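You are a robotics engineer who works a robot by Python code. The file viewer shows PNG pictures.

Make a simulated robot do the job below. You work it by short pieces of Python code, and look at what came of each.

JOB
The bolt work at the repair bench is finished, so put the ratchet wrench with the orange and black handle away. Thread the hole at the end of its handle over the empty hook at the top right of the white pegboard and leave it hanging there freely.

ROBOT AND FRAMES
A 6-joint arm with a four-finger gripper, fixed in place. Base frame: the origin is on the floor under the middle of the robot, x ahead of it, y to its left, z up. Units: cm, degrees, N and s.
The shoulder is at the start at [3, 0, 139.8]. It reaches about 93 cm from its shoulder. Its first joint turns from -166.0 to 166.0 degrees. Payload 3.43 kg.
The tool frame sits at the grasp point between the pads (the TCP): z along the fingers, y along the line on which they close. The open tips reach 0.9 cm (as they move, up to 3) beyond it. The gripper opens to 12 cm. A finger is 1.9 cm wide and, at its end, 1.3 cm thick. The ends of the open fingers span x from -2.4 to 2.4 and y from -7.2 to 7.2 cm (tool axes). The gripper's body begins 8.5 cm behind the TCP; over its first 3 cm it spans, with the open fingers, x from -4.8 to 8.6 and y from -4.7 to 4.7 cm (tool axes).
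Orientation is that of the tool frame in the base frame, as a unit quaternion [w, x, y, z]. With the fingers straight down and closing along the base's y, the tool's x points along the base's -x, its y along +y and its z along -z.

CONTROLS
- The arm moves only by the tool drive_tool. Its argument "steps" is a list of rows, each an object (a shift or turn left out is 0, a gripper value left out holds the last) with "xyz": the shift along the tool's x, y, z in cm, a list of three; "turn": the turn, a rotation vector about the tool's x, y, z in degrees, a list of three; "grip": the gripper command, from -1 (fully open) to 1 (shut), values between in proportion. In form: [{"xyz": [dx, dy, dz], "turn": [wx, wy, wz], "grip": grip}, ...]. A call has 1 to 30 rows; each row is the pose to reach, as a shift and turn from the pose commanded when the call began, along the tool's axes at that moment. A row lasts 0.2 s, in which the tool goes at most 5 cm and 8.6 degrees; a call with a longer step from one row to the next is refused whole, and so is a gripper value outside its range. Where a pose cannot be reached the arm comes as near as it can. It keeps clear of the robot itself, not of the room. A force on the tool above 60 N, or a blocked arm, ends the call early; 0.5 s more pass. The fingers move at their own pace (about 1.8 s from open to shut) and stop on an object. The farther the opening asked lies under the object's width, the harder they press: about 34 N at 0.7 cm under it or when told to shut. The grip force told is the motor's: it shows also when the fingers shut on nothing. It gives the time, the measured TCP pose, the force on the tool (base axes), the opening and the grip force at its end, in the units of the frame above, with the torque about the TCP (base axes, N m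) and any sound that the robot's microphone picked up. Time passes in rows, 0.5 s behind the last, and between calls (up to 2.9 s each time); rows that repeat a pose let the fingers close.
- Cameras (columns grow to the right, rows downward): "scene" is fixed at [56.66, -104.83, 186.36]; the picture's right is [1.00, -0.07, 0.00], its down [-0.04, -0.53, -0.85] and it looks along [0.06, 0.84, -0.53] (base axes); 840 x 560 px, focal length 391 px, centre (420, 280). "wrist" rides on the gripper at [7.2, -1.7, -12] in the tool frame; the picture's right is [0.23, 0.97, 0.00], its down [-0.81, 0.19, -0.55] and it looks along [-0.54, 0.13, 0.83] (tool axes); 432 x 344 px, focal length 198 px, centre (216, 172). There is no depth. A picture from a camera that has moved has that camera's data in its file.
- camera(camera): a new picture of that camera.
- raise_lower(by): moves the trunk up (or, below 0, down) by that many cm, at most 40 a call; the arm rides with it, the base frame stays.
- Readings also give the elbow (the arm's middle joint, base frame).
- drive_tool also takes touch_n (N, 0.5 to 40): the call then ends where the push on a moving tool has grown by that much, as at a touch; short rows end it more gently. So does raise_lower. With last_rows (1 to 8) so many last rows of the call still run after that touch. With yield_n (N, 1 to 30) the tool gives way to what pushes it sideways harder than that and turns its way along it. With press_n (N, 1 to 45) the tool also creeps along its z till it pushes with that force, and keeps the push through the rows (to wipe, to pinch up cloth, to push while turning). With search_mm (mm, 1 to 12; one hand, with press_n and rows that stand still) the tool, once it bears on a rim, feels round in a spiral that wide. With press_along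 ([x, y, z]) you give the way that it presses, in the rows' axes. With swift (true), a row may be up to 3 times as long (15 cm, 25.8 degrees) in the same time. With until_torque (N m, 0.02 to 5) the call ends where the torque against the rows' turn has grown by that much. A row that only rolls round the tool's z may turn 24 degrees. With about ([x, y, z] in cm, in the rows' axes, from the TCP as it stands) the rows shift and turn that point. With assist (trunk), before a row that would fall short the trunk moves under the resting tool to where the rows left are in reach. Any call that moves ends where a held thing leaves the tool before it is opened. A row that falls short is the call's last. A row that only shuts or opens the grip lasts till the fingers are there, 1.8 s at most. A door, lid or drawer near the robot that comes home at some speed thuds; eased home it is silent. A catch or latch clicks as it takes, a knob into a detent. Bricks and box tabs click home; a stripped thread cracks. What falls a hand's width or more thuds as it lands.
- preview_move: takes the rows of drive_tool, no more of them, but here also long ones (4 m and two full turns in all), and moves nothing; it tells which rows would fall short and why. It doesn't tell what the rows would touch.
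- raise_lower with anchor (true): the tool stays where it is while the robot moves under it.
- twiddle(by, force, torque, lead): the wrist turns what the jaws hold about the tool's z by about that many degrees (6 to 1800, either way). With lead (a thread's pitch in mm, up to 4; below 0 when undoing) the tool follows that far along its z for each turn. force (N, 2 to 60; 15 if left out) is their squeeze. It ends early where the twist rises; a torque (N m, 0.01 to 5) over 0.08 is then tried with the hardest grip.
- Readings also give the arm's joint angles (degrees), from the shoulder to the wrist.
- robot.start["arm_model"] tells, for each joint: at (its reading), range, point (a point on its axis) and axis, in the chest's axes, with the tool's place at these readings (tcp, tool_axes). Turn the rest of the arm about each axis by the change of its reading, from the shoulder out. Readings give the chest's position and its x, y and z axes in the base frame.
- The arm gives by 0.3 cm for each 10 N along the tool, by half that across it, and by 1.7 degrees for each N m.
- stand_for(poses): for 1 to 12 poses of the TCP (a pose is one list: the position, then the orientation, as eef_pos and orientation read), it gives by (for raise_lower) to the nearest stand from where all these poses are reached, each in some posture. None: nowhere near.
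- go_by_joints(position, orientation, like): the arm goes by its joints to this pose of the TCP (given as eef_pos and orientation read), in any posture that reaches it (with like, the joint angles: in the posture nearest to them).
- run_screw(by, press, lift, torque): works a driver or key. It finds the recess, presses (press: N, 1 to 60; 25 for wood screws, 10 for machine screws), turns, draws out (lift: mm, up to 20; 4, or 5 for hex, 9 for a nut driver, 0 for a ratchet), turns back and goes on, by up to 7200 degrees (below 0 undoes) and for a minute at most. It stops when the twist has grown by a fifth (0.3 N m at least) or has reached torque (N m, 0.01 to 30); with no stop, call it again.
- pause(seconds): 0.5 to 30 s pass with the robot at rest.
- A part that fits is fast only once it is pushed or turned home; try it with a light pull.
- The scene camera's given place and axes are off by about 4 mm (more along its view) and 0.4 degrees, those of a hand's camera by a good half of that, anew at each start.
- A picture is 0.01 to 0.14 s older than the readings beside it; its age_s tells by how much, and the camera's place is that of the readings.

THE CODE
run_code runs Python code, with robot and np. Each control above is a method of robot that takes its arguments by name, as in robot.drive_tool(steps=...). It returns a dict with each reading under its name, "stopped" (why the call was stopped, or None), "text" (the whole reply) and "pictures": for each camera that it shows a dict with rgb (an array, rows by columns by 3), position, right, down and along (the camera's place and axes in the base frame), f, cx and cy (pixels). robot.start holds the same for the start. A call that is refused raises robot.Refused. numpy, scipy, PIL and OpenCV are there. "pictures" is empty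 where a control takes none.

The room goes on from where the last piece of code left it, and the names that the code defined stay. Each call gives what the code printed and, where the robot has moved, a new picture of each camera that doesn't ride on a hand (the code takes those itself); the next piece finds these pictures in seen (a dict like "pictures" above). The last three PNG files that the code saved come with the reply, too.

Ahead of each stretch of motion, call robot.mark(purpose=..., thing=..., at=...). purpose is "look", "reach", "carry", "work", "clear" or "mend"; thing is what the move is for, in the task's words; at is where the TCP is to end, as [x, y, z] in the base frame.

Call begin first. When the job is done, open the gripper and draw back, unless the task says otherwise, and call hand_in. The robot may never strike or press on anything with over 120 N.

Request:
begin()

```text
The code runs in /workdir/runs/start0.
time_s: 0.0
eef_pos: [30.2, 14.32, 167.75]
orientation: [0.001, 0.0, 1.0, 0.0]
wrist_force: [-0.1, 0.4, 0.2]
moment: [-0.03, 0.02, -0.03]
width: 11.96
grip_force: 0.0
joint angles: [-27.9, -1.6, 0.0, 66.6, 0.0, 114.9, 27.9]
elbow: [5.4, 1.09, 175.5]
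trunk travel left (down, up): [-31.0, 13.0]
chest position: [0.02, 0.01, 139.83]
chest axes: [[1.0, 0.0, 0.0], [0.0, 1.0, 0.0], [0.0, 0.0, 1.0]]
at 0 s; pictures: scene
```

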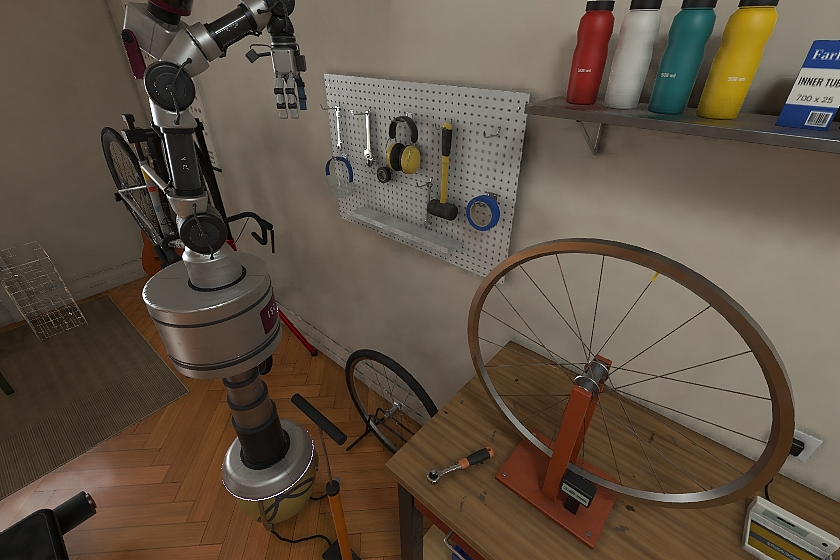

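```python
from PIL import Image
import json
s=robot.start
print({k:v for k,v in s.items() if k not in('pictures',)})
print({k:{kk:vv for kk,vv in v.items() if kk!='rgb'} for k,v in s['pictures'].items()})
sc=s['pictures']['scene']
def crop(p,box,k,name):
    im=Image.fromarray(np.asarray(p['rgb']).astype('uint8')).crop(box)
    im=im.resize((im.width*k,im.height*k),Image.LANCZOS); im.save(name)
crop(sc,(400,420,540,510),8,'a.png')
crop(sc,(430,80,560,240),6,'b.png')
w=robot.camera(camera='wrist'); print(w['text'])
crop(w['pictures']['wrist'],(0,0,432,344),2,'c.png')
```

```text
{'stopped': None, 'text': 'time_s: 0.0\neef_pos: [30.2, 14.32, 167.75]\norientation: [0.001, 0.0, 1.0, 0.0]\nwrist_force: [-0.1, 0.4, 0.2]\nmoment: [-0.03, 0.02, -0.03]\nwidth: 11.96\ngrip_force: 0.0\njoint angles: [-27.9, -1.6, 0.0, 66.6, 0.0, 114.9, 27.9]\nelbow: [5.4, 1.09, 175.5]\ntrunk travel left (down, up): [-31.0, 13.0]\nchest position: [0.02, 0.01, 139.83]\nchest axes: [[1.0, 0.0, 0.0], [0.0, 1.0, 0.0], [0.0, 0.0, 1.0]]', 'time_s': 0.0, 'eef_pos': [30.2, 14.32, 167.75], 'orientation': [0.001, 0.0, 1.0, 0.0], 'wrist_force': [-0.1, 0.4, 0.2], 'moment': [-0.03, 0.02, -0.03], 'width': 11.96, 'grip_force': 0.0, 'joint angles': [-27.9, -1.6, 0.0, 66.6, 0.0, 114.9, 27.9], 'elbow': [5.4, 1.09, 175.5], 'trunk travel left (down, up)': [-31.0, 13.0], 'chest position': [0.02, 0.01, 139.83], 'chest axes': [[1.0, 0.0, 0.0], [0.0, 1.0, 0.0], [0.0, 0.0, 1.0]], 'arm_model': {'at': [-27.87, -1.6, 0.0, 66.64, 0.0, 114.95, 27.89], 'range': [[-164.0, 164.0], [-84.0, 118.0], [0.0, 0.0], [2.0, 147.0], [-164.0, 164.0], [-115.0, 115.0], [-172.0, 172.0]], 'point': [[3.0, 0.0, -16.38], [3.0, 0.0, 0.0], [2.74, -0.14, 10.6], [5.4, 1.27, 35.45], [12.39, 4.97, 43.21], [30.18, 14.37, 52.58], [30.18, 14.37, 45.58]], 'axis':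 [[0.0, 0.0, -1.0], [-0.4675, 0.884, 0.0], [0.0, 0.0, 0.0], [-0.4675, 0.884, 0.0], [0.8015, 0.4239, 0.4219], [-0.4675, 0.884, 0.0], [0.0001, 0.0001, -1.0]], 'slides': [False, False, False, False, False, False, False], 'tcp': [30.18, 14.37, 27.78], 'tool_axes': [[-1.0, 0.0002, -0.0001], [0.0002, 1.0, 0.0001], [0.0001, 0.0001, -1.0]]}}
{'scene': {'position': array([  56.66, -104.83,  186.36]), 'right': array([ 0.9974, -0.0725,  0.    ]), 'down': array([-0.0387, -0.5324, -0.8456]), 'along': array([ 0.0613,  0.8434, -0.5338]), 'f': 391.4, 'cx': 420.0, 'cy': 280.0, 'age_s': 0.107}, 'wrist': {'position': array([ 22.91,  12.6 , 179.53]), 'right': array([-0.2308,  0.973 , -0.    ]), 'down': array([0.8103, 0.1921, 0.5536]), 'along': array([ 0.5387,  0.1278, -0.8328]), 'f': 197.6, 'cx': 216.0, 'cy': 172.0, 'age_s': 0.119}}
taken
at 0 s; pictures: a.png, b.png, c.png
```

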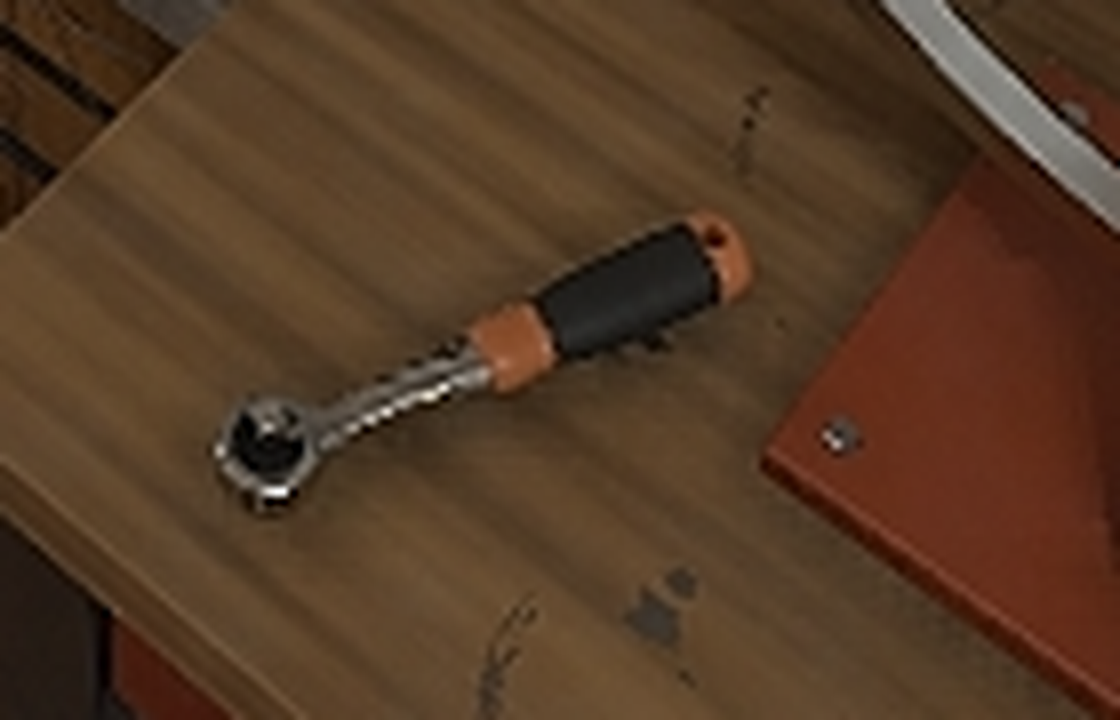

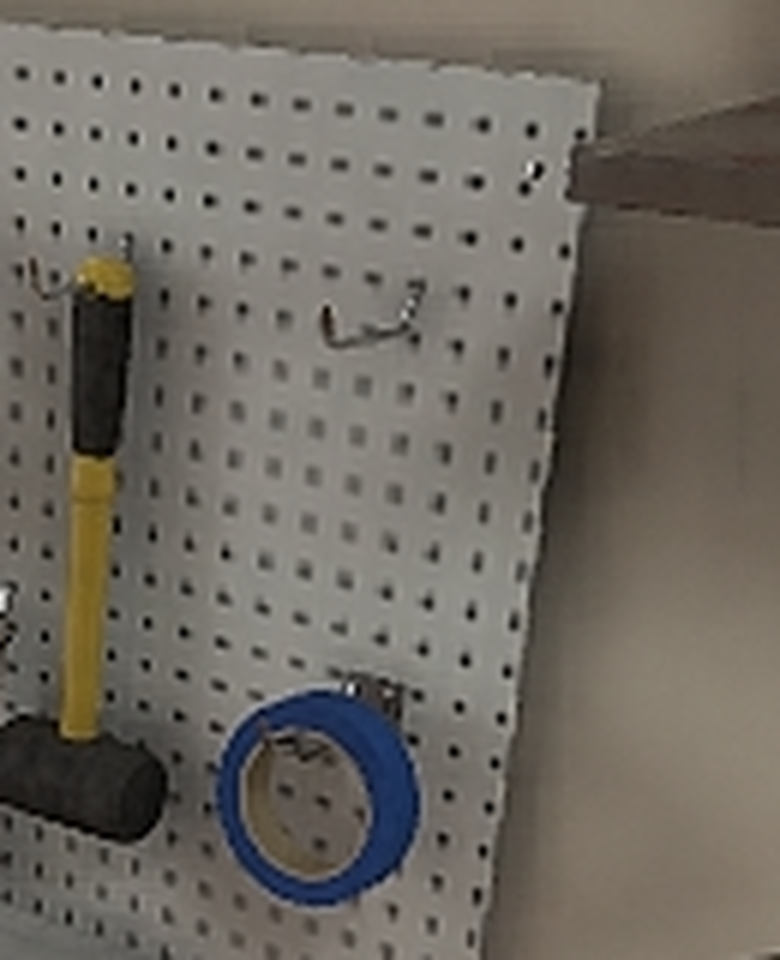

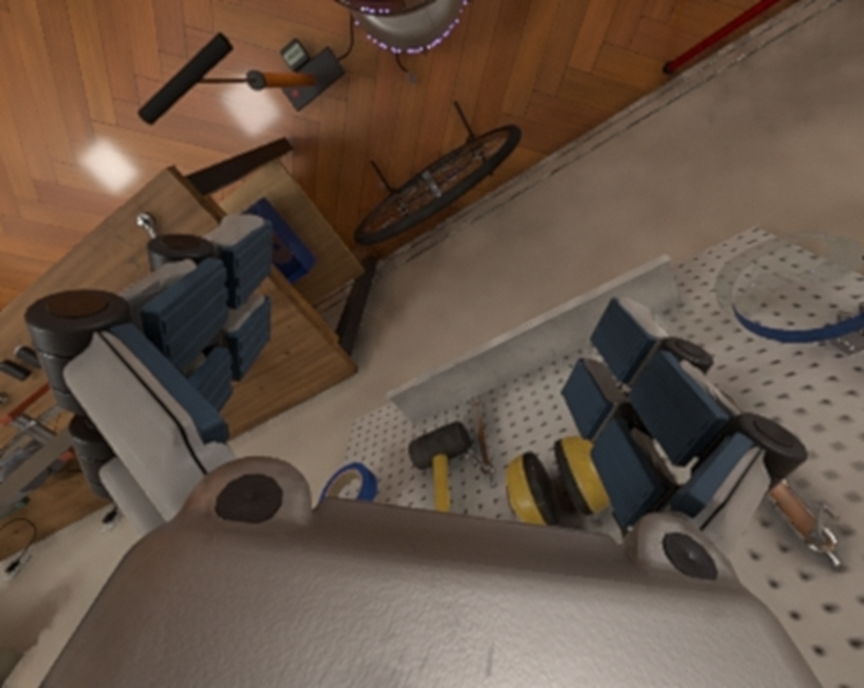

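```python
from scipy.spatial.transform import Rotation as Rot, Slerp
np.set_printoptions(precision=3,suppress=True)
w0=w['pictures']['wrist']
def ray(p,u,v):
    d=np.array(p['along'])+np.array(p['right'])*(u-p['cx'])/p['f']+np.array(p['down'])*(v-p['cy'])/p['f']
    return np.array(p['position'],float),d/np.linalg.norm(d)
def tri(obs):
    A=np.zeros((3,3));b=np.zeros(3);rs=[ray(*o) for o in obs]
    for o,d in rs:
        M=np.eye(3)-np.outer(d,d);A+=M;b+=M@o
    X=np.linalg.solve(A,b)
    return X,[round(float(np.linalg.norm(np.cross(X-o,d))),2) for o,d in rs]
def proj(p,X):
    d=np.array(X)-p['position'];z=d@p['along']
    return np.array([p['cx']+p['f']*(d@p['right'])/z,p['cy']+p['f']*(d@p['down'])/z]).T
def onz(p,u,v,z):
    o,d=ray(p,u,v);return o+d*(z-o[2])/d[2]
for n,a,b in [('head',(433.5,475.5),(73,110.5)),('corner',(387,464),(86,83)),('backcorner',(511,341),(178.5,184.5)),('pbBL',(341,219),(378.5,113.5)),('pbBR',(503,283),(177,208.5)),('mallet',(442,209),(220,222))]:
    print(n,tri([(sc,*a),(w0,*b)]))
crop(sc,(300,50,560,300),4,'a.png')
crop(sc,(370,220,840,560),3,'b.png')
crop(w0,(0,50,216,222),5,'c.png')
```

```text
head (array([ 64.455, -45.526,  87.672]), [0.09, 0.09])
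corner (array([ 51.799, -39.692,  84.887]), [0.42, 0.42])
backcorner (array([99.34 ,  7.514, 84.953]), [1.05, 1.05])
pbBL (array([ 30.885,  73.64 , 109.94 ]), [0.39, 0.39])
pbBR (array([ 94.024,  10.07 , 110.161]), [1.03, 1.03])
mallet (array([ 73.717,  26.108, 132.668]), [0.57, 0.57])
at 0 s; pictures: a.png, b.png, c.png
```

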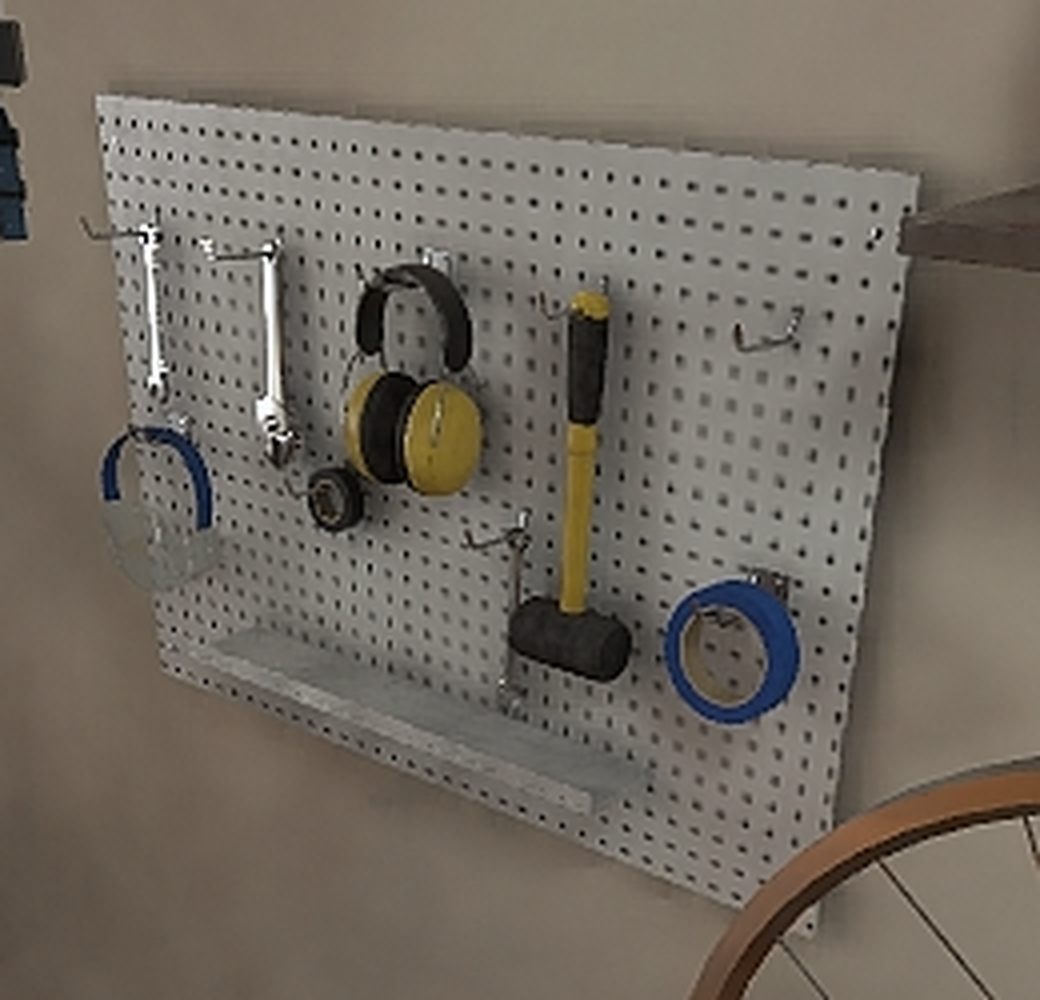

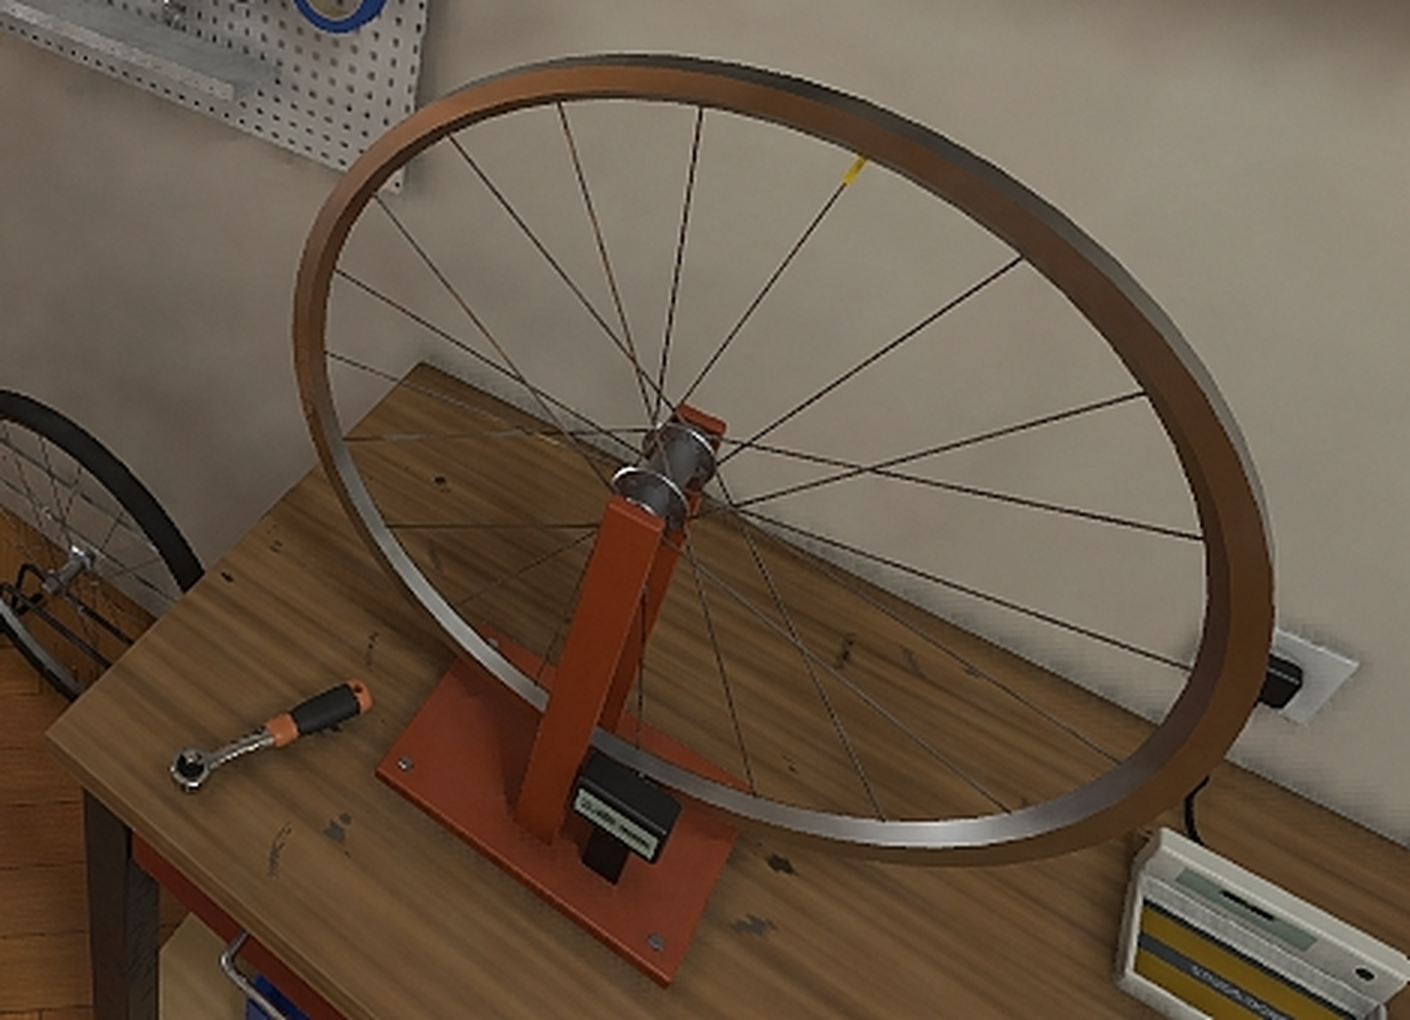

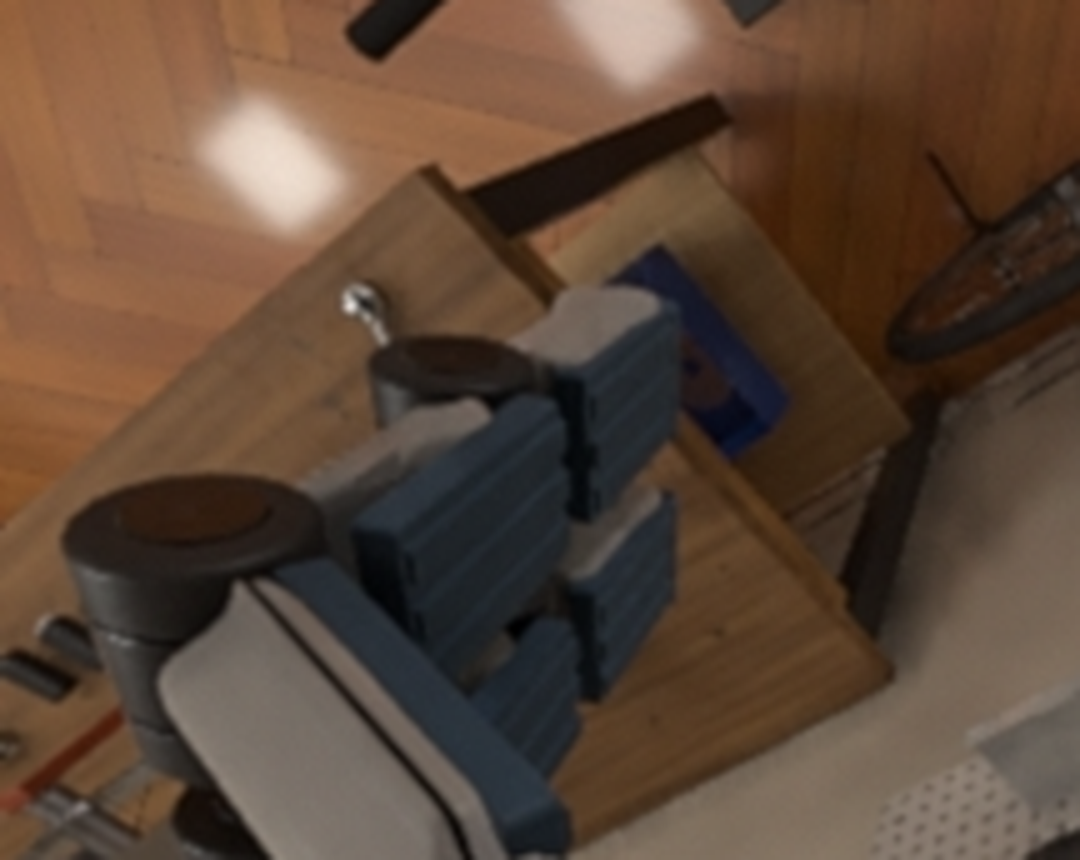

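```python
def onplane(p,u,v,n,c):
    o,d=ray(p,u,v);n=np.array(n);return o+d*(c-o@n)/(d@n)
N=np.array([1,1,0])/2**.5   # into the board
L=np.array([1,-1,0])/2**.5  # to the right
cb=104.3/2**.5
def bc(X): return np.array([X@L,cb-X@N,X[2]])
for n,uv in [('TL',(324,73.8)),('TR',(530,93.6)),('BR',(503.5,284)),('BL',(341,218)),('hooktop',(499.7,127.5)),('hookroot',(497.6,134.2))]:
    X=onplane(sc,*uv,N,cb);print(n,X,bc(X))
X=onplane(sc,497.6,134.2,N,cb-0.4)
for n,uv in [('bend',(485.3,137.2)),('tip',(484.3,131))]:
    Y=onplane(sc,*uv,L,X@L);print(n,Y,bc(Y))
for n,uv,z in [('head',(433.4,475.3),87.7),('hole',(489.3,449.7),87.7),('end',(493.5,451.5),86.5),('collar0',(460.5,464.5),86.7),('collar1',(468,461.3),86.7),('blackend',(488,453),86.5),
  ('plateFL',(495.3,477.5),86.2),('plateFR',(593,547),86.2),('plateBL',(532,427),86.2),('plateBR',(621,485),86.2)]:
    Y=onz(sc,*uv,z);print(n,Y,bc(Y))
crop(sc,(470,115,515,150),20,'a.png')
crop(sc,(220,0,340,130),7,'b.png')
```

```text
TL [ 31.275  73.025 172.602] [-29.522   0.    172.602]
TR [ 94.872   9.428 172.447] [ 60.418  -0.    172.447]
BR [ 94.728   9.572 110.911] [ 60.214   0.    110.911]
BL [ 31.411  72.889 110.953] [-29.329   0.    110.953]
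hooktop [ 89.051  15.249 162.678] [ 52.186  -0.    162.678]
hookroot [ 88.713  15.587 160.713] [ 51.708  -0.    160.713]
bend [ 83.824  10.37  161.053] [ 51.94    7.146 161.053]
tip [ 83.249   9.795 162.874] [ 51.94    7.96  162.874]
head [ 64.52  -45.446  87.7  ] [77.757 60.264 87.7  ]
hole [ 80.888 -39.118  87.7  ] [84.857 44.215 87.7  ]
end [ 82.239 -38.961  86.5  ] [85.701 43.149 86.5  ]
collar0 [ 72.293 -42.309  86.7  ] [81.036 52.549 86.7  ]
collar1 [ 74.502 -41.523  86.7  ] [82.042 50.432 86.7  ]
blackend [ 80.589 -39.308  86.5  ] [84.78  44.561 86.5  ]
plateFL [ 81.026 -46.349  86.2  ] [90.068 49.231 86.2  ]
plateFR [ 99.565 -64.413  86.2  ] [115.95   48.895  86.2  ]
plateBL [ 95.738 -31.574  86.2  ] [90.023 28.38  86.2  ]
plateBR [113.395 -50.753  86.2  ] [116.07   29.457  86.2  ]
at 0 s; pictures: a.png, b.png
```

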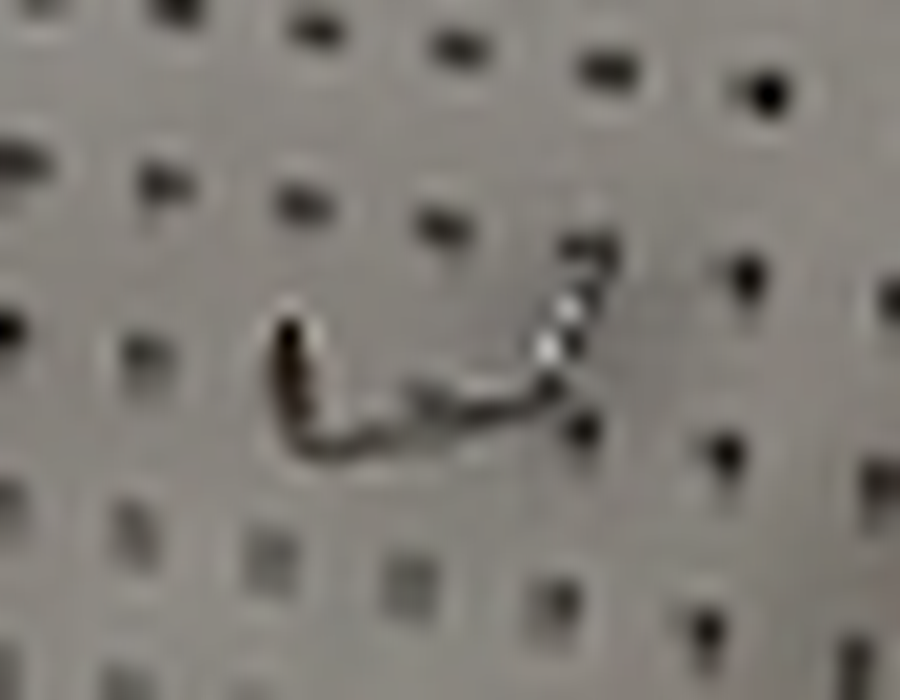

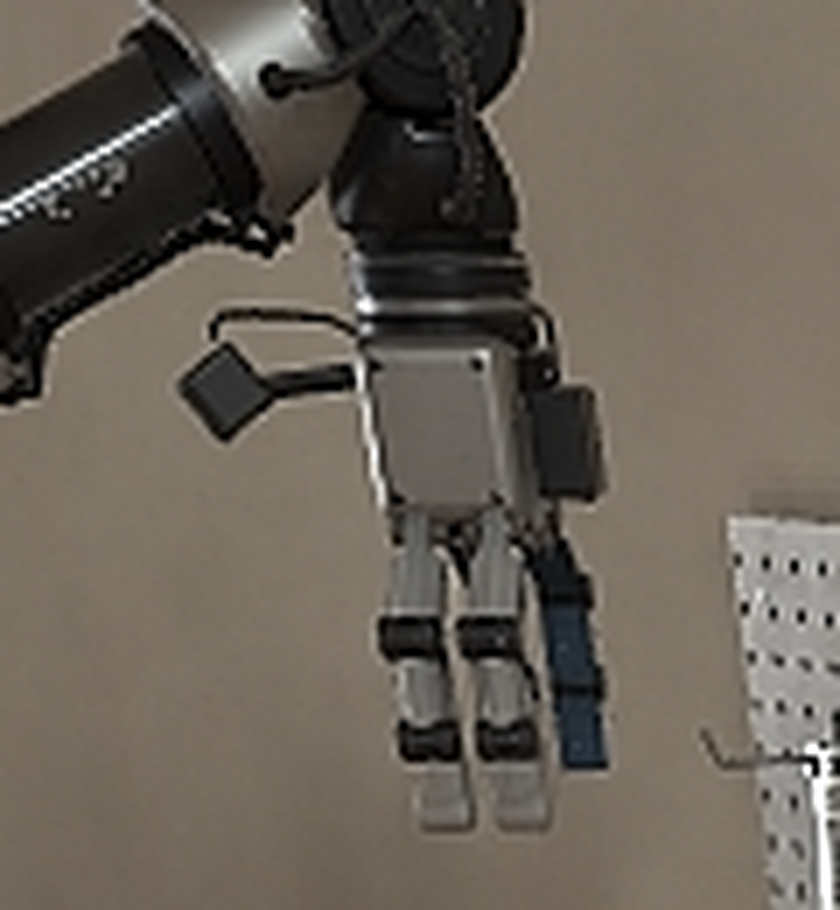

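```python
from scipy.optimize import least_squares
am=s['arm_model']
def fk(q,cz=139.83,allp=False):
    Rm=np.eye(3);t=np.zeros(3);pts=[]
    for i in range(7):
        ax=np.array(am['axis'][i]);p=np.array(am['point'][i]);pts.append(Rm@p+t+[0,0,cz])
        if np.linalg.norm(ax)<.5: continue
        Ri=Rot.from_rotvec(ax/np.linalg.norm(ax)*np.radians(q[i]-am['at'][i])).as_matrix()
        t=Rm@(p-Ri@p)+t;Rm=Rm@Ri
    P=Rm@np.array(am['tcp'])+t+[0,0,cz];R=Rm@np.array(am['tool_axes']).T
    return (P,R,pts) if allp else (P,R)
idx=[0,1,3,4,5,6]
def ik(P,R,q0,cz):
    lo=np.array(am['range'])[idx,0].copy();hi=np.array(am['range'])[idx,1];lo[2]=12.5
    def f(x):
        q=np.zeros(7);q[idx]=x;p,r=fk(q,cz)
        return np.r_[p-P,Rot.from_matrix(R.T@r).as_rotvec()*30]
    r=least_squares(f,np.clip(np.array(q0,float)[idx],lo+.1,hi-.1),bounds=(lo,hi))
    q=np.zeros(7);q[idx]=r.x;return q,np.linalg.norm(r.fun)
def q2R(q): return Rot.from_quat([q[1],q[2],q[3],q[0]]).as_matrix()
def R2q(R): q=Rot.from_matrix(R).as_quat();return [float(q[3]),float(q[0]),float(q[1]),float(q[2])]
U=np.array([0,0,1.])
def graspR(az,al,be):
    az,al,be=np.radians([az,al,be]);a=np.array([np.cos(az),np.sin(az),0]);r=np.cross(a,U)
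    dn=-U*np.cos(be)+r*np.sin(be);z=a*np.sin(al)+dn*np.cos(al);x=a*np.cos(al)-dn*np.sin(al)
    return np.c_[x,np.cross(z,x),z]
for C in [np.array([69.5,-43.4,86.5]),np.array([73.4,-41.9,86.5]),np.array([76.5,-40.8,86.5])]:
  print(C)
  for az,al,be in [(21,45,0),(21,45,10),(21,45,20),(21,35,20),(21,30,25),(21,20,30),(11,45,10),(11,35,15),(0,45,0),(0,40,10)]:
    R=graspR(az,al,be);P=C-R@np.array([-1.5,0,2.1]);W=P-24.8*R[:,2]
    q,e=ik(P,R,[35,80,30,30,50,-140],108.83)
    print(az,al,be,round(np.linalg.norm(W-[3,0,108.83]),1),q.round(0),round(e,2),robot.stand_for(poses=[list(map(float,P))+R2q(R)])['text'][:70])
```

```text
[ 69.5 -43.4  86.5]
Traceback (most recent call last):
  File "code4", line 32, in <module>
    q,e=ik(P,R,[35,80,30,30,50,-140],108.83)
        ~~^^^^^^^^^^^^^^^^^^^^^^^^^^^^^^^^^^
  File "code4", line 19, in ik
    r=least_squares(f,np.clip(np.array(q0,float)[idx],lo+.1,hi-.1),bounds=(lo,hi))
                              ~~~~~~~~~~~~~~~~~~^^^^^
IndexError: index 6 is out of bounds for axis 0 with size 6
at 0 s; pictures: none, as the robot has not moved
```

```python
for C in [np.array([69.5,-43.4,86.5]),np.array([73.4,-41.9,86.5]),np.array([76.5,-40.8,86.5])]:
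  print(C)
  for az,al,be in [(21,45,0),(21,45,10),(21,45,20),(21,35,20),(21,30,25),(21,20,30),(11,45,10),(11,35,15),(0,45,0),(0,40,10)]:
    R=graspR(az,al,be);P=C-R@np.array([-1.5,0,2.1]);W=P-24.8*R[:,2]
    q,e=ik(P,R,[35,80,0,30,30,50,-140],108.83)
    print(az,al,be,round(np.linalg.norm(W-[3,0,108.83]),1),q.round(0),round(e,2),robot.stand_for(poses=[list(map(float,P))+R2q(R)])['text'][:90])
```

```text
[ 69.5 -43.4  86.5]
21 45 0 70.4 [  45.   86.    0.   13. -135.  -65.  -79.] 1.61 by: None
21 45 10 67.3 [  44.   76.    0.   33. -131.  -52.  -94.] 0.0 by: None
21 45 20 64.3 [  43.   68.    0.   52. -120.  -37. -114.] 0.0 by: -30.0
21 35 20 65.1 [  39.   68.    0.   48. -142.  -36.  -92.] 0.0 by: None
21 30 25 64.2 [  37.   65.    0.   53. -152.  -29.  -85.] 0.0 by: -30.0
21 20 30 64.4 [  30.   58.    0.   74.  -65.    5. -172.] 6.12 by: -30.0
11 45 10 64.9 [  42.   69.    0.   49. -127.  -38.  -93.] 0.0 by: -30.0
11 35 15 65.3 [  38.   68.    0.   47. -149.  -35.  -74.] 0.0 by: None
0 45 0 65.2 [  42.   69.    0.   48. -130.  -38.  -76.] 0.0 by: None
0 40 10 64.1 [  38.   65.    0.   53. -142.  -29.  -70.] 0.0 by: -30.0
[ 73.4 -41.9  86.5]
21 45 0 72.2 [  42.   86.    0.   13. -136.  -61.  -76.] 3.04 by: None
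21 45 10 69.2 [  41.   86.    0.   13. -138.  -56.  -82.] 0.61 by: None
21 45 20 66.2 [  39.   73.    0.   41. -127.  -38. -104.] 0.0 by: None
21 35 20 67.3 [  36.   75.    0.   33. -150.  -41.  -81.] 0.0 by: None
21 30 25 66.5 [  34.   71.    0.   40. -159.  -34.  -75.] 0.0 by: None
21 20 30 67.0 [  27.   62.    0.   68.  -63.    8. -172.] 7.05 by: None
11 45 10 66.9 [  39.   75.    0.   36. -134.  -40.  -82.] 0.0 by: None
11 35 15 67.6 [  35.   76.    0.   30. -156.  -42.  -64.] 0.0 by: None
0 45 0 67.2 [  39.   75.    0.   34. -137.  -41.  -64.] 0.0 by: None
0 40 10 66.3 [  35.   71.    0.   41. -151.  -33.  -58.] 0.0 by: None
[ 76.5 -40.8  86.5]
21 45 0 73.9 [  39.   86.    0.   13. -136.  -58.  -75.] 4.36 by: None
21 45 10 70.8 [  38.   86.    0.   13. -138.  -53.  -80.] 1.99 by: None
21 45 20 68.0 [  37.   81.    0.   25. -136.  -42.  -92.] 0.0 by: None
21 35 20 69.2 [  34.   85.    0.   13. -156.  -49.  -72.] 0.66 by: None
21 30 25 68.5 [  32.   80.    0.   22. -164.  -42.  -68.] 0.41 by: None
21 20 30 69.2 [  25.   64.    0.   63.  -61.   10. -172.] 7.91 by: None
11 45 10 68.7 [  36.   86.    0.   13. -144.  -48.  -68.] 0.24 by: None
11 35 15 69.5 [  33.   84.    0.   13. -161.  -48.  -57.] 0.94 by: None
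0 45 0 69.0 [  36.   86.    0.   13. -146.  -48.  -52.] 0.46 by: None
0 40 10 68.3 [  33.   82.    0.   19. -159.  -42.  -47.] 0.0 by: None
at 0 s; pictures: scene
```

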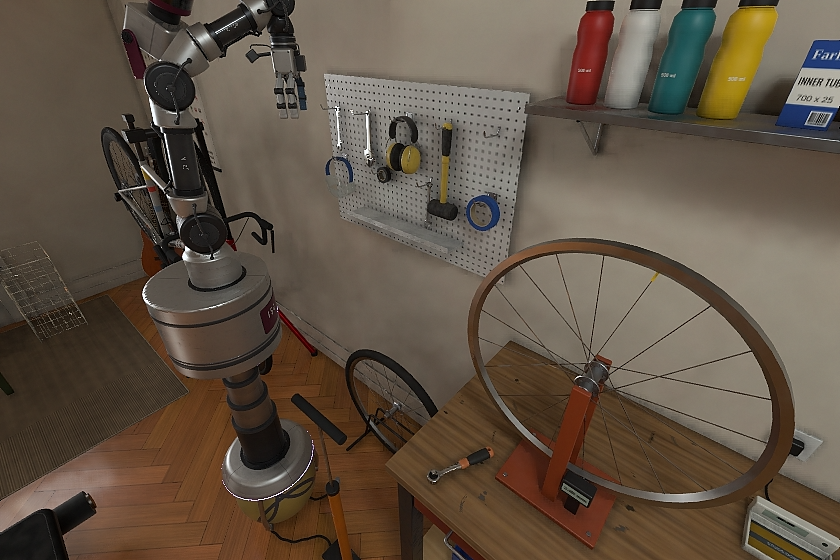

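```python
P0=np.array(s['eef_pos']);R0=q2R(s['orientation'])
def row(Pc,Rc,P,R,g=None):
    d={'xyz':[float(v) for v in Rc.T@(P-Pc)],'turn':[float(v) for v in np.degrees(Rot.from_matrix(Rc.T@R).as_rotvec())]}
    if g is not None:d['grip']=float(g)
    return d
for r in [62,65,66,67,68,69,71]:
    P=np.array([3+r*np.cos(-.6),r*np.sin(-.6),139.83-24.8-3])
    o=robot.preview_move(steps=[row(P0,R0,P,R0)]);print(r,o['text'])
print(o.keys())
```

```text
62 every row is in reach
65 every row is in reach
66 every row is in reach
67 every row is in reach
68 every row is in reach
69 would fall short: row 1 (row 1: the arm is stretched; short by 0.5 cm and 0.0 degrees; no clear posture reaches the last pose from here; it does with the tool turned by [-11.0, -11.0, 0.0] degrees about the base axes; with assist the robot looks for a place from which the rows are in reach)
71 would fall short: row 1 (row 1: the arm is stretched; short by 3.4 cm and 0.0 degrees; no clear posture reaches the last pose from here; it does with the tool turned by [0.0, -30.0, 0.0] degrees about the base axes; with assist the robot looks for a place from which the rows are in reach)
dict_keys(['stopped', 'text', 'would fall short', 'pictures'])
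at 0 s; pictures: scene
```

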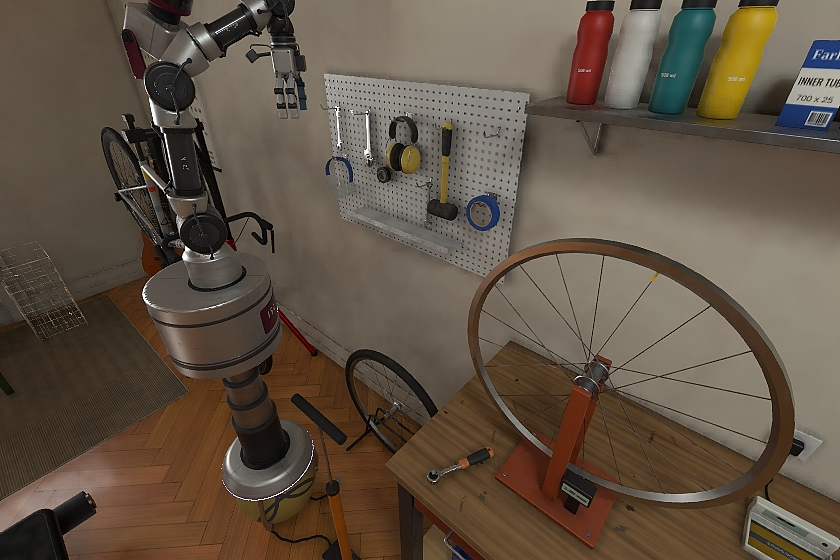

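```python
def objR_table(az):
    az=np.radians(az);a=np.array([np.cos(az),np.sin(az),0]);return np.c_[a,np.cross(U,a),U]
def objR_hook(th):
    th=np.radians(th);u=-N*np.cos(th)+U*np.sin(th);a=U*np.cos(th)+N*np.sin(th);return np.c_[a,np.cross(u,a),u]
H=np.array([81.2,-39,86.5]);C=np.array([73.4,-41.9,86.5])
for az,al,be in [(21,45,17),(21,35,20),(21,30,23)]:
    R=graspR(az,al,be);P=C-R@np.array([-1.5,0,2.1]);Ro=objR_table(21)
    print(az,al,be,ik(P,R,[35,70,0,40,50,40,85],108.83))
    q=[0,60,0,50,70,40,70]
    for th,Hh in [(60,[82.6,9.2,164.5]),(60,[83.5,10,162]),(30,[83.8,10.4,161]),(10,[85,11.6,161]),(0,[86,12.6,161])]:
        T=objR_hook(th)@Ro.T;R2=T@R;P2=np.array(Hh)+T@(P-H);W=P2-24.8*R2[:,2]
        q,e=ik(P2,R2,q,150);print('  ',th,W,round(np.linalg.norm(W-[3,0,150]),1),q.round(0),round(e,2))
```

```text
21 45 17 (array([39.749, 75.912,  0.   , 34.894, 49.202, 42.961, 82.77 ]), np.float64(1.5946070648807375e-10))
   60 [ 55.502  -9.47  167.991] 56.3 [10. 32.  0. 82. 97. 42. 54.] 0.0
   60 [ 56.402  -8.67  165.491] 56.3 [  9.  35.   0.  82. 100.  41.  50.] 0.0
   30 [ 58.534  -6.438 147.842] 55.9 [  7.  53.   0.  83. 140.  71.  19.] 0.0
   10 [ 64.186  -0.786 138.452] 62.3 [  1.  71.   0.  61. 155.  83.  19.] 0.0
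   0 [ 68.207   3.234 134.718] 67.1 [ -3.  86.   0.  35. 162.  80.  22.] 0.0
21 35 20 (array([36.137, 74.763,  0.   , 33.173, 30.312, 40.791, 98.823]), np.float64(2.2831348192363996e-14))
   60 [ 55.602  -6.599 171.872] 57.3 [ 7. 30.  0. 79. 77. 32. 72.] 0.0
   60 [ 56.502  -5.799 169.372] 57.2 [ 6. 32.  0. 79. 82. 31. 67.] 0.0
   30 [ 57.063  -5.138 152.253] 54.4 [  5.  46.   0.  87. 139.  58.  19.] 0.0
   10 [ 61.653  -0.548 142.556] 59.1 [  1.  62.   0.  73. 154.  75.  16.] 0.0
   0 [ 65.187   2.986 138.478] 63.3 [ -3.  73.   0.  57. 161.  78.  17.] 0.0
21 30 23 (array([ 33.943,  73.552,   0.   ,  34.602,  20.275,  38.324, 106.623]), np.float64(5.791319998509156e-12))
   60 [ 55.532  -4.457 173.433] 57.7 [ 5. 29.  0. 77. 65. 27. 83.] 0.0
   60 [ 56.432  -3.657 170.933] 57.5 [ 4. 31.  0. 78. 70. 26. 78.] 0.0
   30 [ 56.302  -3.687 154.338] 53.6 [  4.  43.   0.  89. 141.  51.  16.] 0.0
   10 [ 60.367   0.378 144.682] 57.6 [ -0.  58.   0.  78. 157.  70.  13.] 0.0
   0 [ 63.643   3.654 140.528] 61.5 [ -3.  68.   0.  64. 163.  74.  14.] 0.0
at 0 s; pictures: none, as the robot has not moved
```

```python
cmd={'P':P0.copy(),'R':R0.copy(),'g':-1.}
last={'o':s}
def gw(wd): return 1-2*wd/12
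def ease(n):
    t=np.arange(1,n+1)/n
    if n<=2: return t
    a=0.25;v=1/(1-a)
    return np.where(t<a,v*t*t/(2*a),np.where(t>1-a,1-v*(1-t)**2/(2*a),v*(t-a/2)))
def line(P,R,vs=4.5,ws=8,n=None,Pa=None,Ra=None):
    Pa=cmd['P'] if Pa is None else Pa;Ra=cmd['R'] if Ra is None else Ra
    rv=Rot.from_matrix(Ra.T@R).as_rotvec()
    if n is None:n=max(1,int(np.ceil(1.34*max(np.linalg.norm(P-Pa)/vs,np.degrees(np.linalg.norm(rv))/ws))))
    return [(Pa+(P-Pa)*t,Ra@Rot.from_rotvec(rv*t).as_matrix()) for t in ease(n)]
def rows(path,g=None): return [row(cmd['P'],cmd['R'],p,r,g) for p,r in path]
def pose(o=None):
    o=o or last['o'];return np.array(o['eef_pos']),q2R(o['orientation'])
def drive(path,g=None,**kw):
    o=robot.drive_tool(steps=rows(path,g),**kw);last['o']=o
    if o['stopped'] is None: cmd['P'],cmd['R']=path[-1][0].copy(),path[-1][1].copy()
    else: cmd['P'],cmd['R']=pose(o)
    print(o['text']);print('stopped',o['stopped']);p,r=pose(o)
    print('err',p-path[-1][0],np.degrees(Rot.from_matrix(r@path[-1][1].T).as_rotvec()))
    return o
def check(path,cz=None):
    q=last['o']['joint angles'];cz=cz or last['o']['chest position'][2]
    for i,(p,r) in enumerate(path):
        q,e=ik(p,r,q,cz)
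        if i%3==0 or e>.05 or i==len(path)-1:print(i,p.round(1),q.round(0),round(e,2))
Rg=graspR(21,38,19);Pg=C-Rg@np.array([-1.5,0,2.1]);Ppre=Pg-Rg[:,2]*8+U*2
path=line(Ppre+U*31,Rg);print(len(path),Ppre);check(path)
pv=robot.preview_move(steps=rows(path));print(pv['text'])
if 'every row' in pv['text']:
    robot.mark(purpose='reach',thing='ratchet wrench',at=list(map(float,Pg)))
    o=drive(path,gw(5.0));print(o['pictures'].keys())
    w1=robot.camera(camera='wrist')['pictures']['wrist'];crop(w1,(0,0,432,344),3,'a.png')
```

```text
26 [ 67.662 -41.005  96.898]
0 [ 30.3  14.1 167.6] [-27.  -2.   0.  67.   0. 115.  28.] 0.0
3 [ 32.6  10.8 165.2] [-18.  -4.   0.  74.   3. 108.  28.] 0.0
6 [ 37.4   3.7 160.1] [ 1. -5.  0. 86.  9. 94. 28.] 0.0
9 [ 43.2  -4.8 154. ] [17.  0.  0. 92. 18. 80. 31.] 0.0
12 [ 48.9 -13.3 147.8] [28. 10.  0. 94. 26. 67. 37.] 0.0
15 [ 54.7 -21.9 141.7] [35. 22.  0. 90. 35. 56. 45.] 0.0
18 [ 60.5 -30.4 135.6] [39. 36.  0. 80. 42. 47. 58.] 0.0
21 [ 65.3 -37.5 130.4] [40. 49.  0. 67. 44. 41. 74.] 0.0
24 [ 67.5 -40.8 128.1] [40. 56.  0. 58. 42. 39. 85.] 0.0
25 [ 67.7 -41.  127.9] [40. 57.  0. 57. 41. 39. 86.] 0.0
every row is in reach
time_s: 5.6
eef_pos: [67.55, -40.94, 127.66]
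orientation: [0.094, 0.907, 0.226, 0.343]
wrist_force: [-0.5, -0.3, 0.5]
moment: [-0.03, 0.01, 0.02]
width: 5.01
grip_force: 0.0
joint angles: [40.1, 56.7, 0.0, 57.5, 41.5, 38.8, 85.2]
elbow: [27.38, -20.25, 156.33]
joints allow a turn about the tool's z of: [80.0, -250.0]
trunk travel left (down, up): [-31.0, 13.0]
chest position: [0.03, 0.01, 139.83]
chest axes: [[1.0, 0.0, -0.0001], [0.0, 1.0, 0.0], [0.0001, 0.0, 1.0]]
stopped None
err [-0.112  0.065 -0.238] [-0.062  0.174  0.362]
dict_keys([])
at 6 s; pictures: scene, a.png
```

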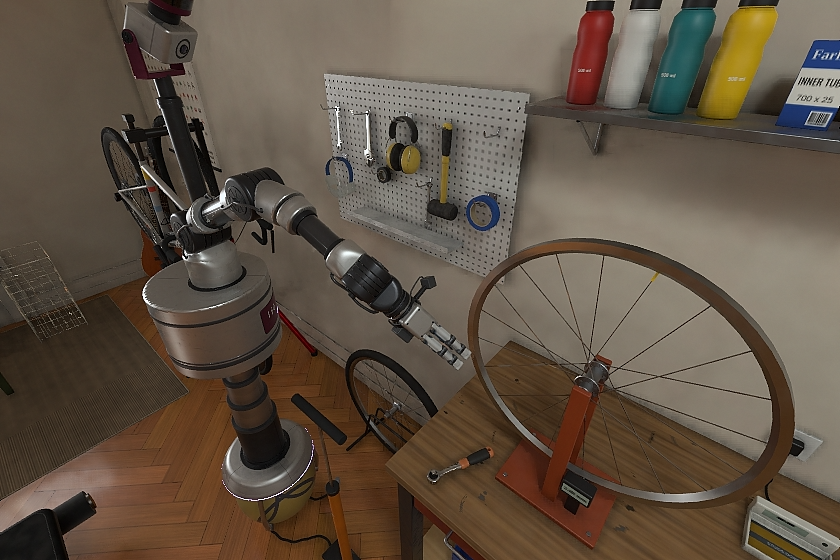

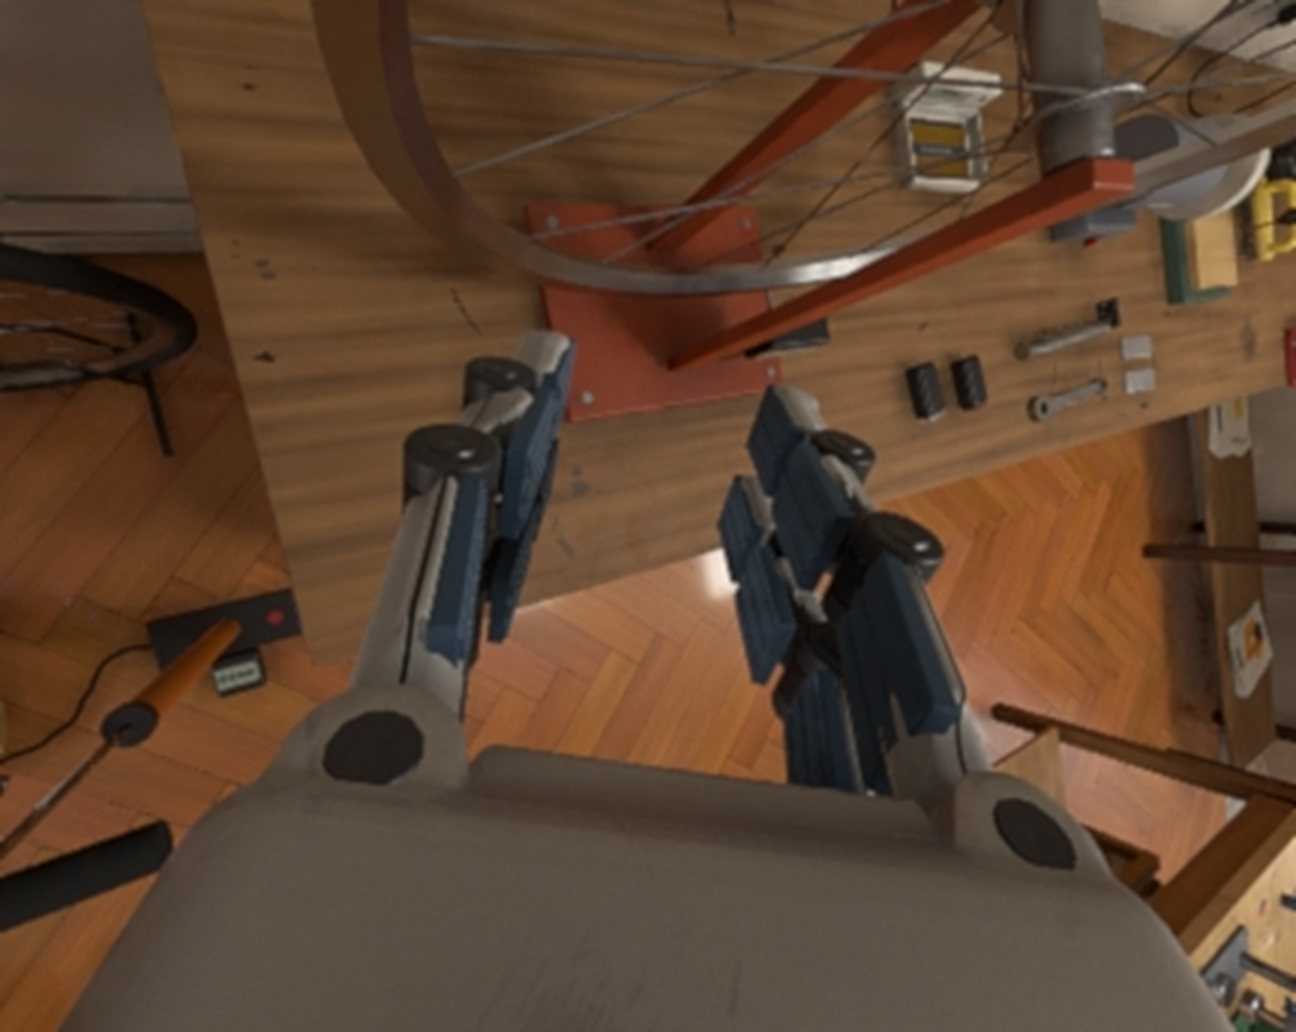

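```python
for n,a,b in [('boltFL',(505,474.7),(587/3,397/3)),('boltFR',(588.3,534),(771/3,372/3)),('plateFL',(495.3,477.5),(570/3,418/3)),('mark',(445.7,412.3),(263/3,357/3)),('corner',(386,465),(312/3,665/3))]:
    X,e=tri([(sc,*a),(w1,*b)]);print(n,X,e,bc(X))
def toolcam(p,o=None):
    P,R=pose(o);q=dict(p);q['position']=R.T@(p['position']-P)
    for k in('right','down','along'):q[k]=R.T@p[k]
    return q
t1=toolcam(w1);print({k:v for k,v in t1.items() if k!='rgb'})
print({k:v for k,v in toolcam(w0,s).items() if k!='rgb'})
for uv in [(768,387),(737,477),(748,440),(718,528)]:
    print(onplane(t1,uv[0]/3,uv[1]/3,[0,1,0],2.5))
print(onplane(t1,574/3,343/3,[1,0,0],2.4),onplane(t1,768/3,387/3,[1,0,0],2.4))
print('cam',bc(w1['position']),'tcp',bc(pose()[0]))
s1=seen['scene'];crop(s1,(390,265,490,385),9,'a.png')
P,R=pose()
for x in(-2.4,-.5,.5,2.4):
    print(x,[(proj(s1,P+R@np.array([x,3.8,z]))-[390,265])*9 for z in (1,2,3)])
```

```text
boltFL [ 83.561 -46.627  87.753] [0.17, 0.17] [92.057 47.635 87.753]
boltFR [ 99.266 -62.196  87.669] [0.2, 0.2] [114.171  47.539  87.669]
plateFL [ 81.159 -46.577  86.709] [0.25, 0.25] [90.323 49.298 86.709]
mark [ 70.518 -24.408  86.285] [0.03, 0.03] [67.123 41.147 86.285]
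corner [ 51.973 -40.263  85.565] [0.03, 0.03] [65.221 65.471 85.565]
{'position': array([  7.213,  -1.732, -11.89 ]), 'right': array([0.23 , 0.973, 0.001]), 'down': array([-0.81 ,  0.192, -0.554]), 'along': array([-0.539,  0.127,  0.832]), 'f': 197.6, 'cx': 216.0, 'cy': 172.0, 'age_s': 0.12}
{'position': array([  7.266,  -1.72 , -11.795]), 'right': array([ 0.231,  0.973, -0.   ]), 'down': array([-0.811,  0.192, -0.552]), 'along': array([-0.537,  0.128,  0.834]), 'f': 197.6, 'cx': 216.0, 'cy': 172.0, 'age_s': 0.119}
[2.462 2.5   2.419]
[-0.13   2.5    2.244]
[0.908 2.5   2.472]
[-1.897  2.5    2.265]
[ 2.4   -2.469  2.534] [2.4   2.555 2.605]
cam [ 70.456  53.938 140.16 ] tcp [ 76.714  54.935 127.66 ]
-2.4 [array([566.046, 917.27 ]), array([592.696, 939.314]), array([619.073, 961.132])]
-0.5 [array([615.769, 852.847]), array([642.084, 875.154]), array([668.131, 897.235])]
0.5 [array([641.818, 819.095]), array([667.959, 841.54 ]), array([693.833, 863.757])]
2.4 [array([691.086, 755.26 ]), array([716.897, 777.964]), array([742.447, 800.438])]
at 6 s; pictures: a.png
```

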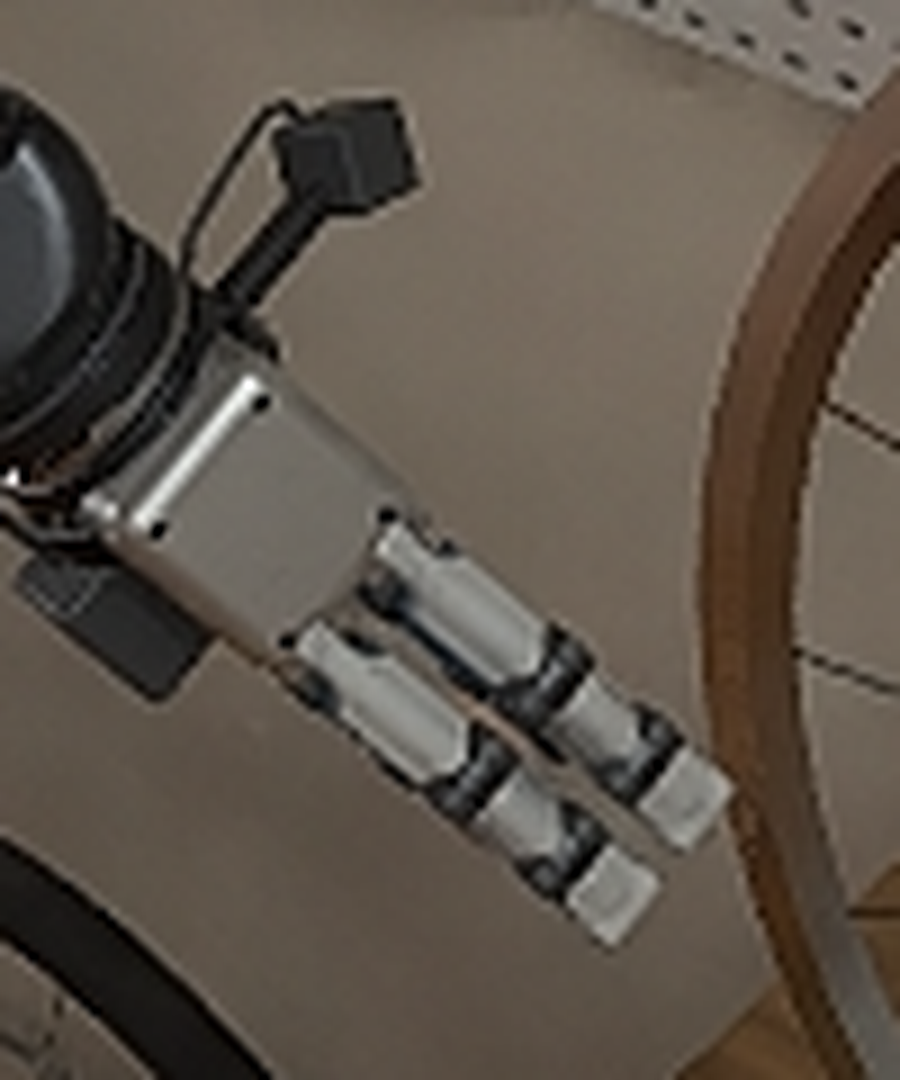

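```python
def trunk(by,**kw):
    z0=last['o']['chest position'][2]
    o=robot.raise_lower(by=by,**kw);last['o']=o;print(o['text'])
    if not kw.get('anchor'):cmd['P']=cmd['P']+U*(o['chest position'][2]-z0)
    return o
def wrist(name='a.png',k=3):
    p=robot.camera(camera='wrist')['pictures']['wrist'];crop(p,(0,0,432,344),k,name);p['o']=last['o'];return p
w1['o']=last['o'];w0['o']=s
o=trunk(-30.5)
w2=wrist()
```

```text
time_s: 10.1
eef_pos: [67.63, -40.88, 97.06]
orientation: [0.094, 0.907, 0.226, 0.344]
wrist_force: [-0.2, -0.2, -0.7]
moment: [0.01, 0.01, -0.05]
width: 5.01
grip_force: 0.1
joint angles: [40.1, 56.7, 0.0, 57.4, 41.4, 38.8, 85.2]
elbow: [27.39, -20.27, 125.61]
trunk travel left (down, up): [-0.5, 43.5]
chest position: [0.02, -0.01, 109.29]
chest axes: [[1.0, 0.0, 0.0], [0.0, 1.0, 0.0], [0.0, 0.0, 1.0]]
at 10 s; pictures: scene, a.png
```

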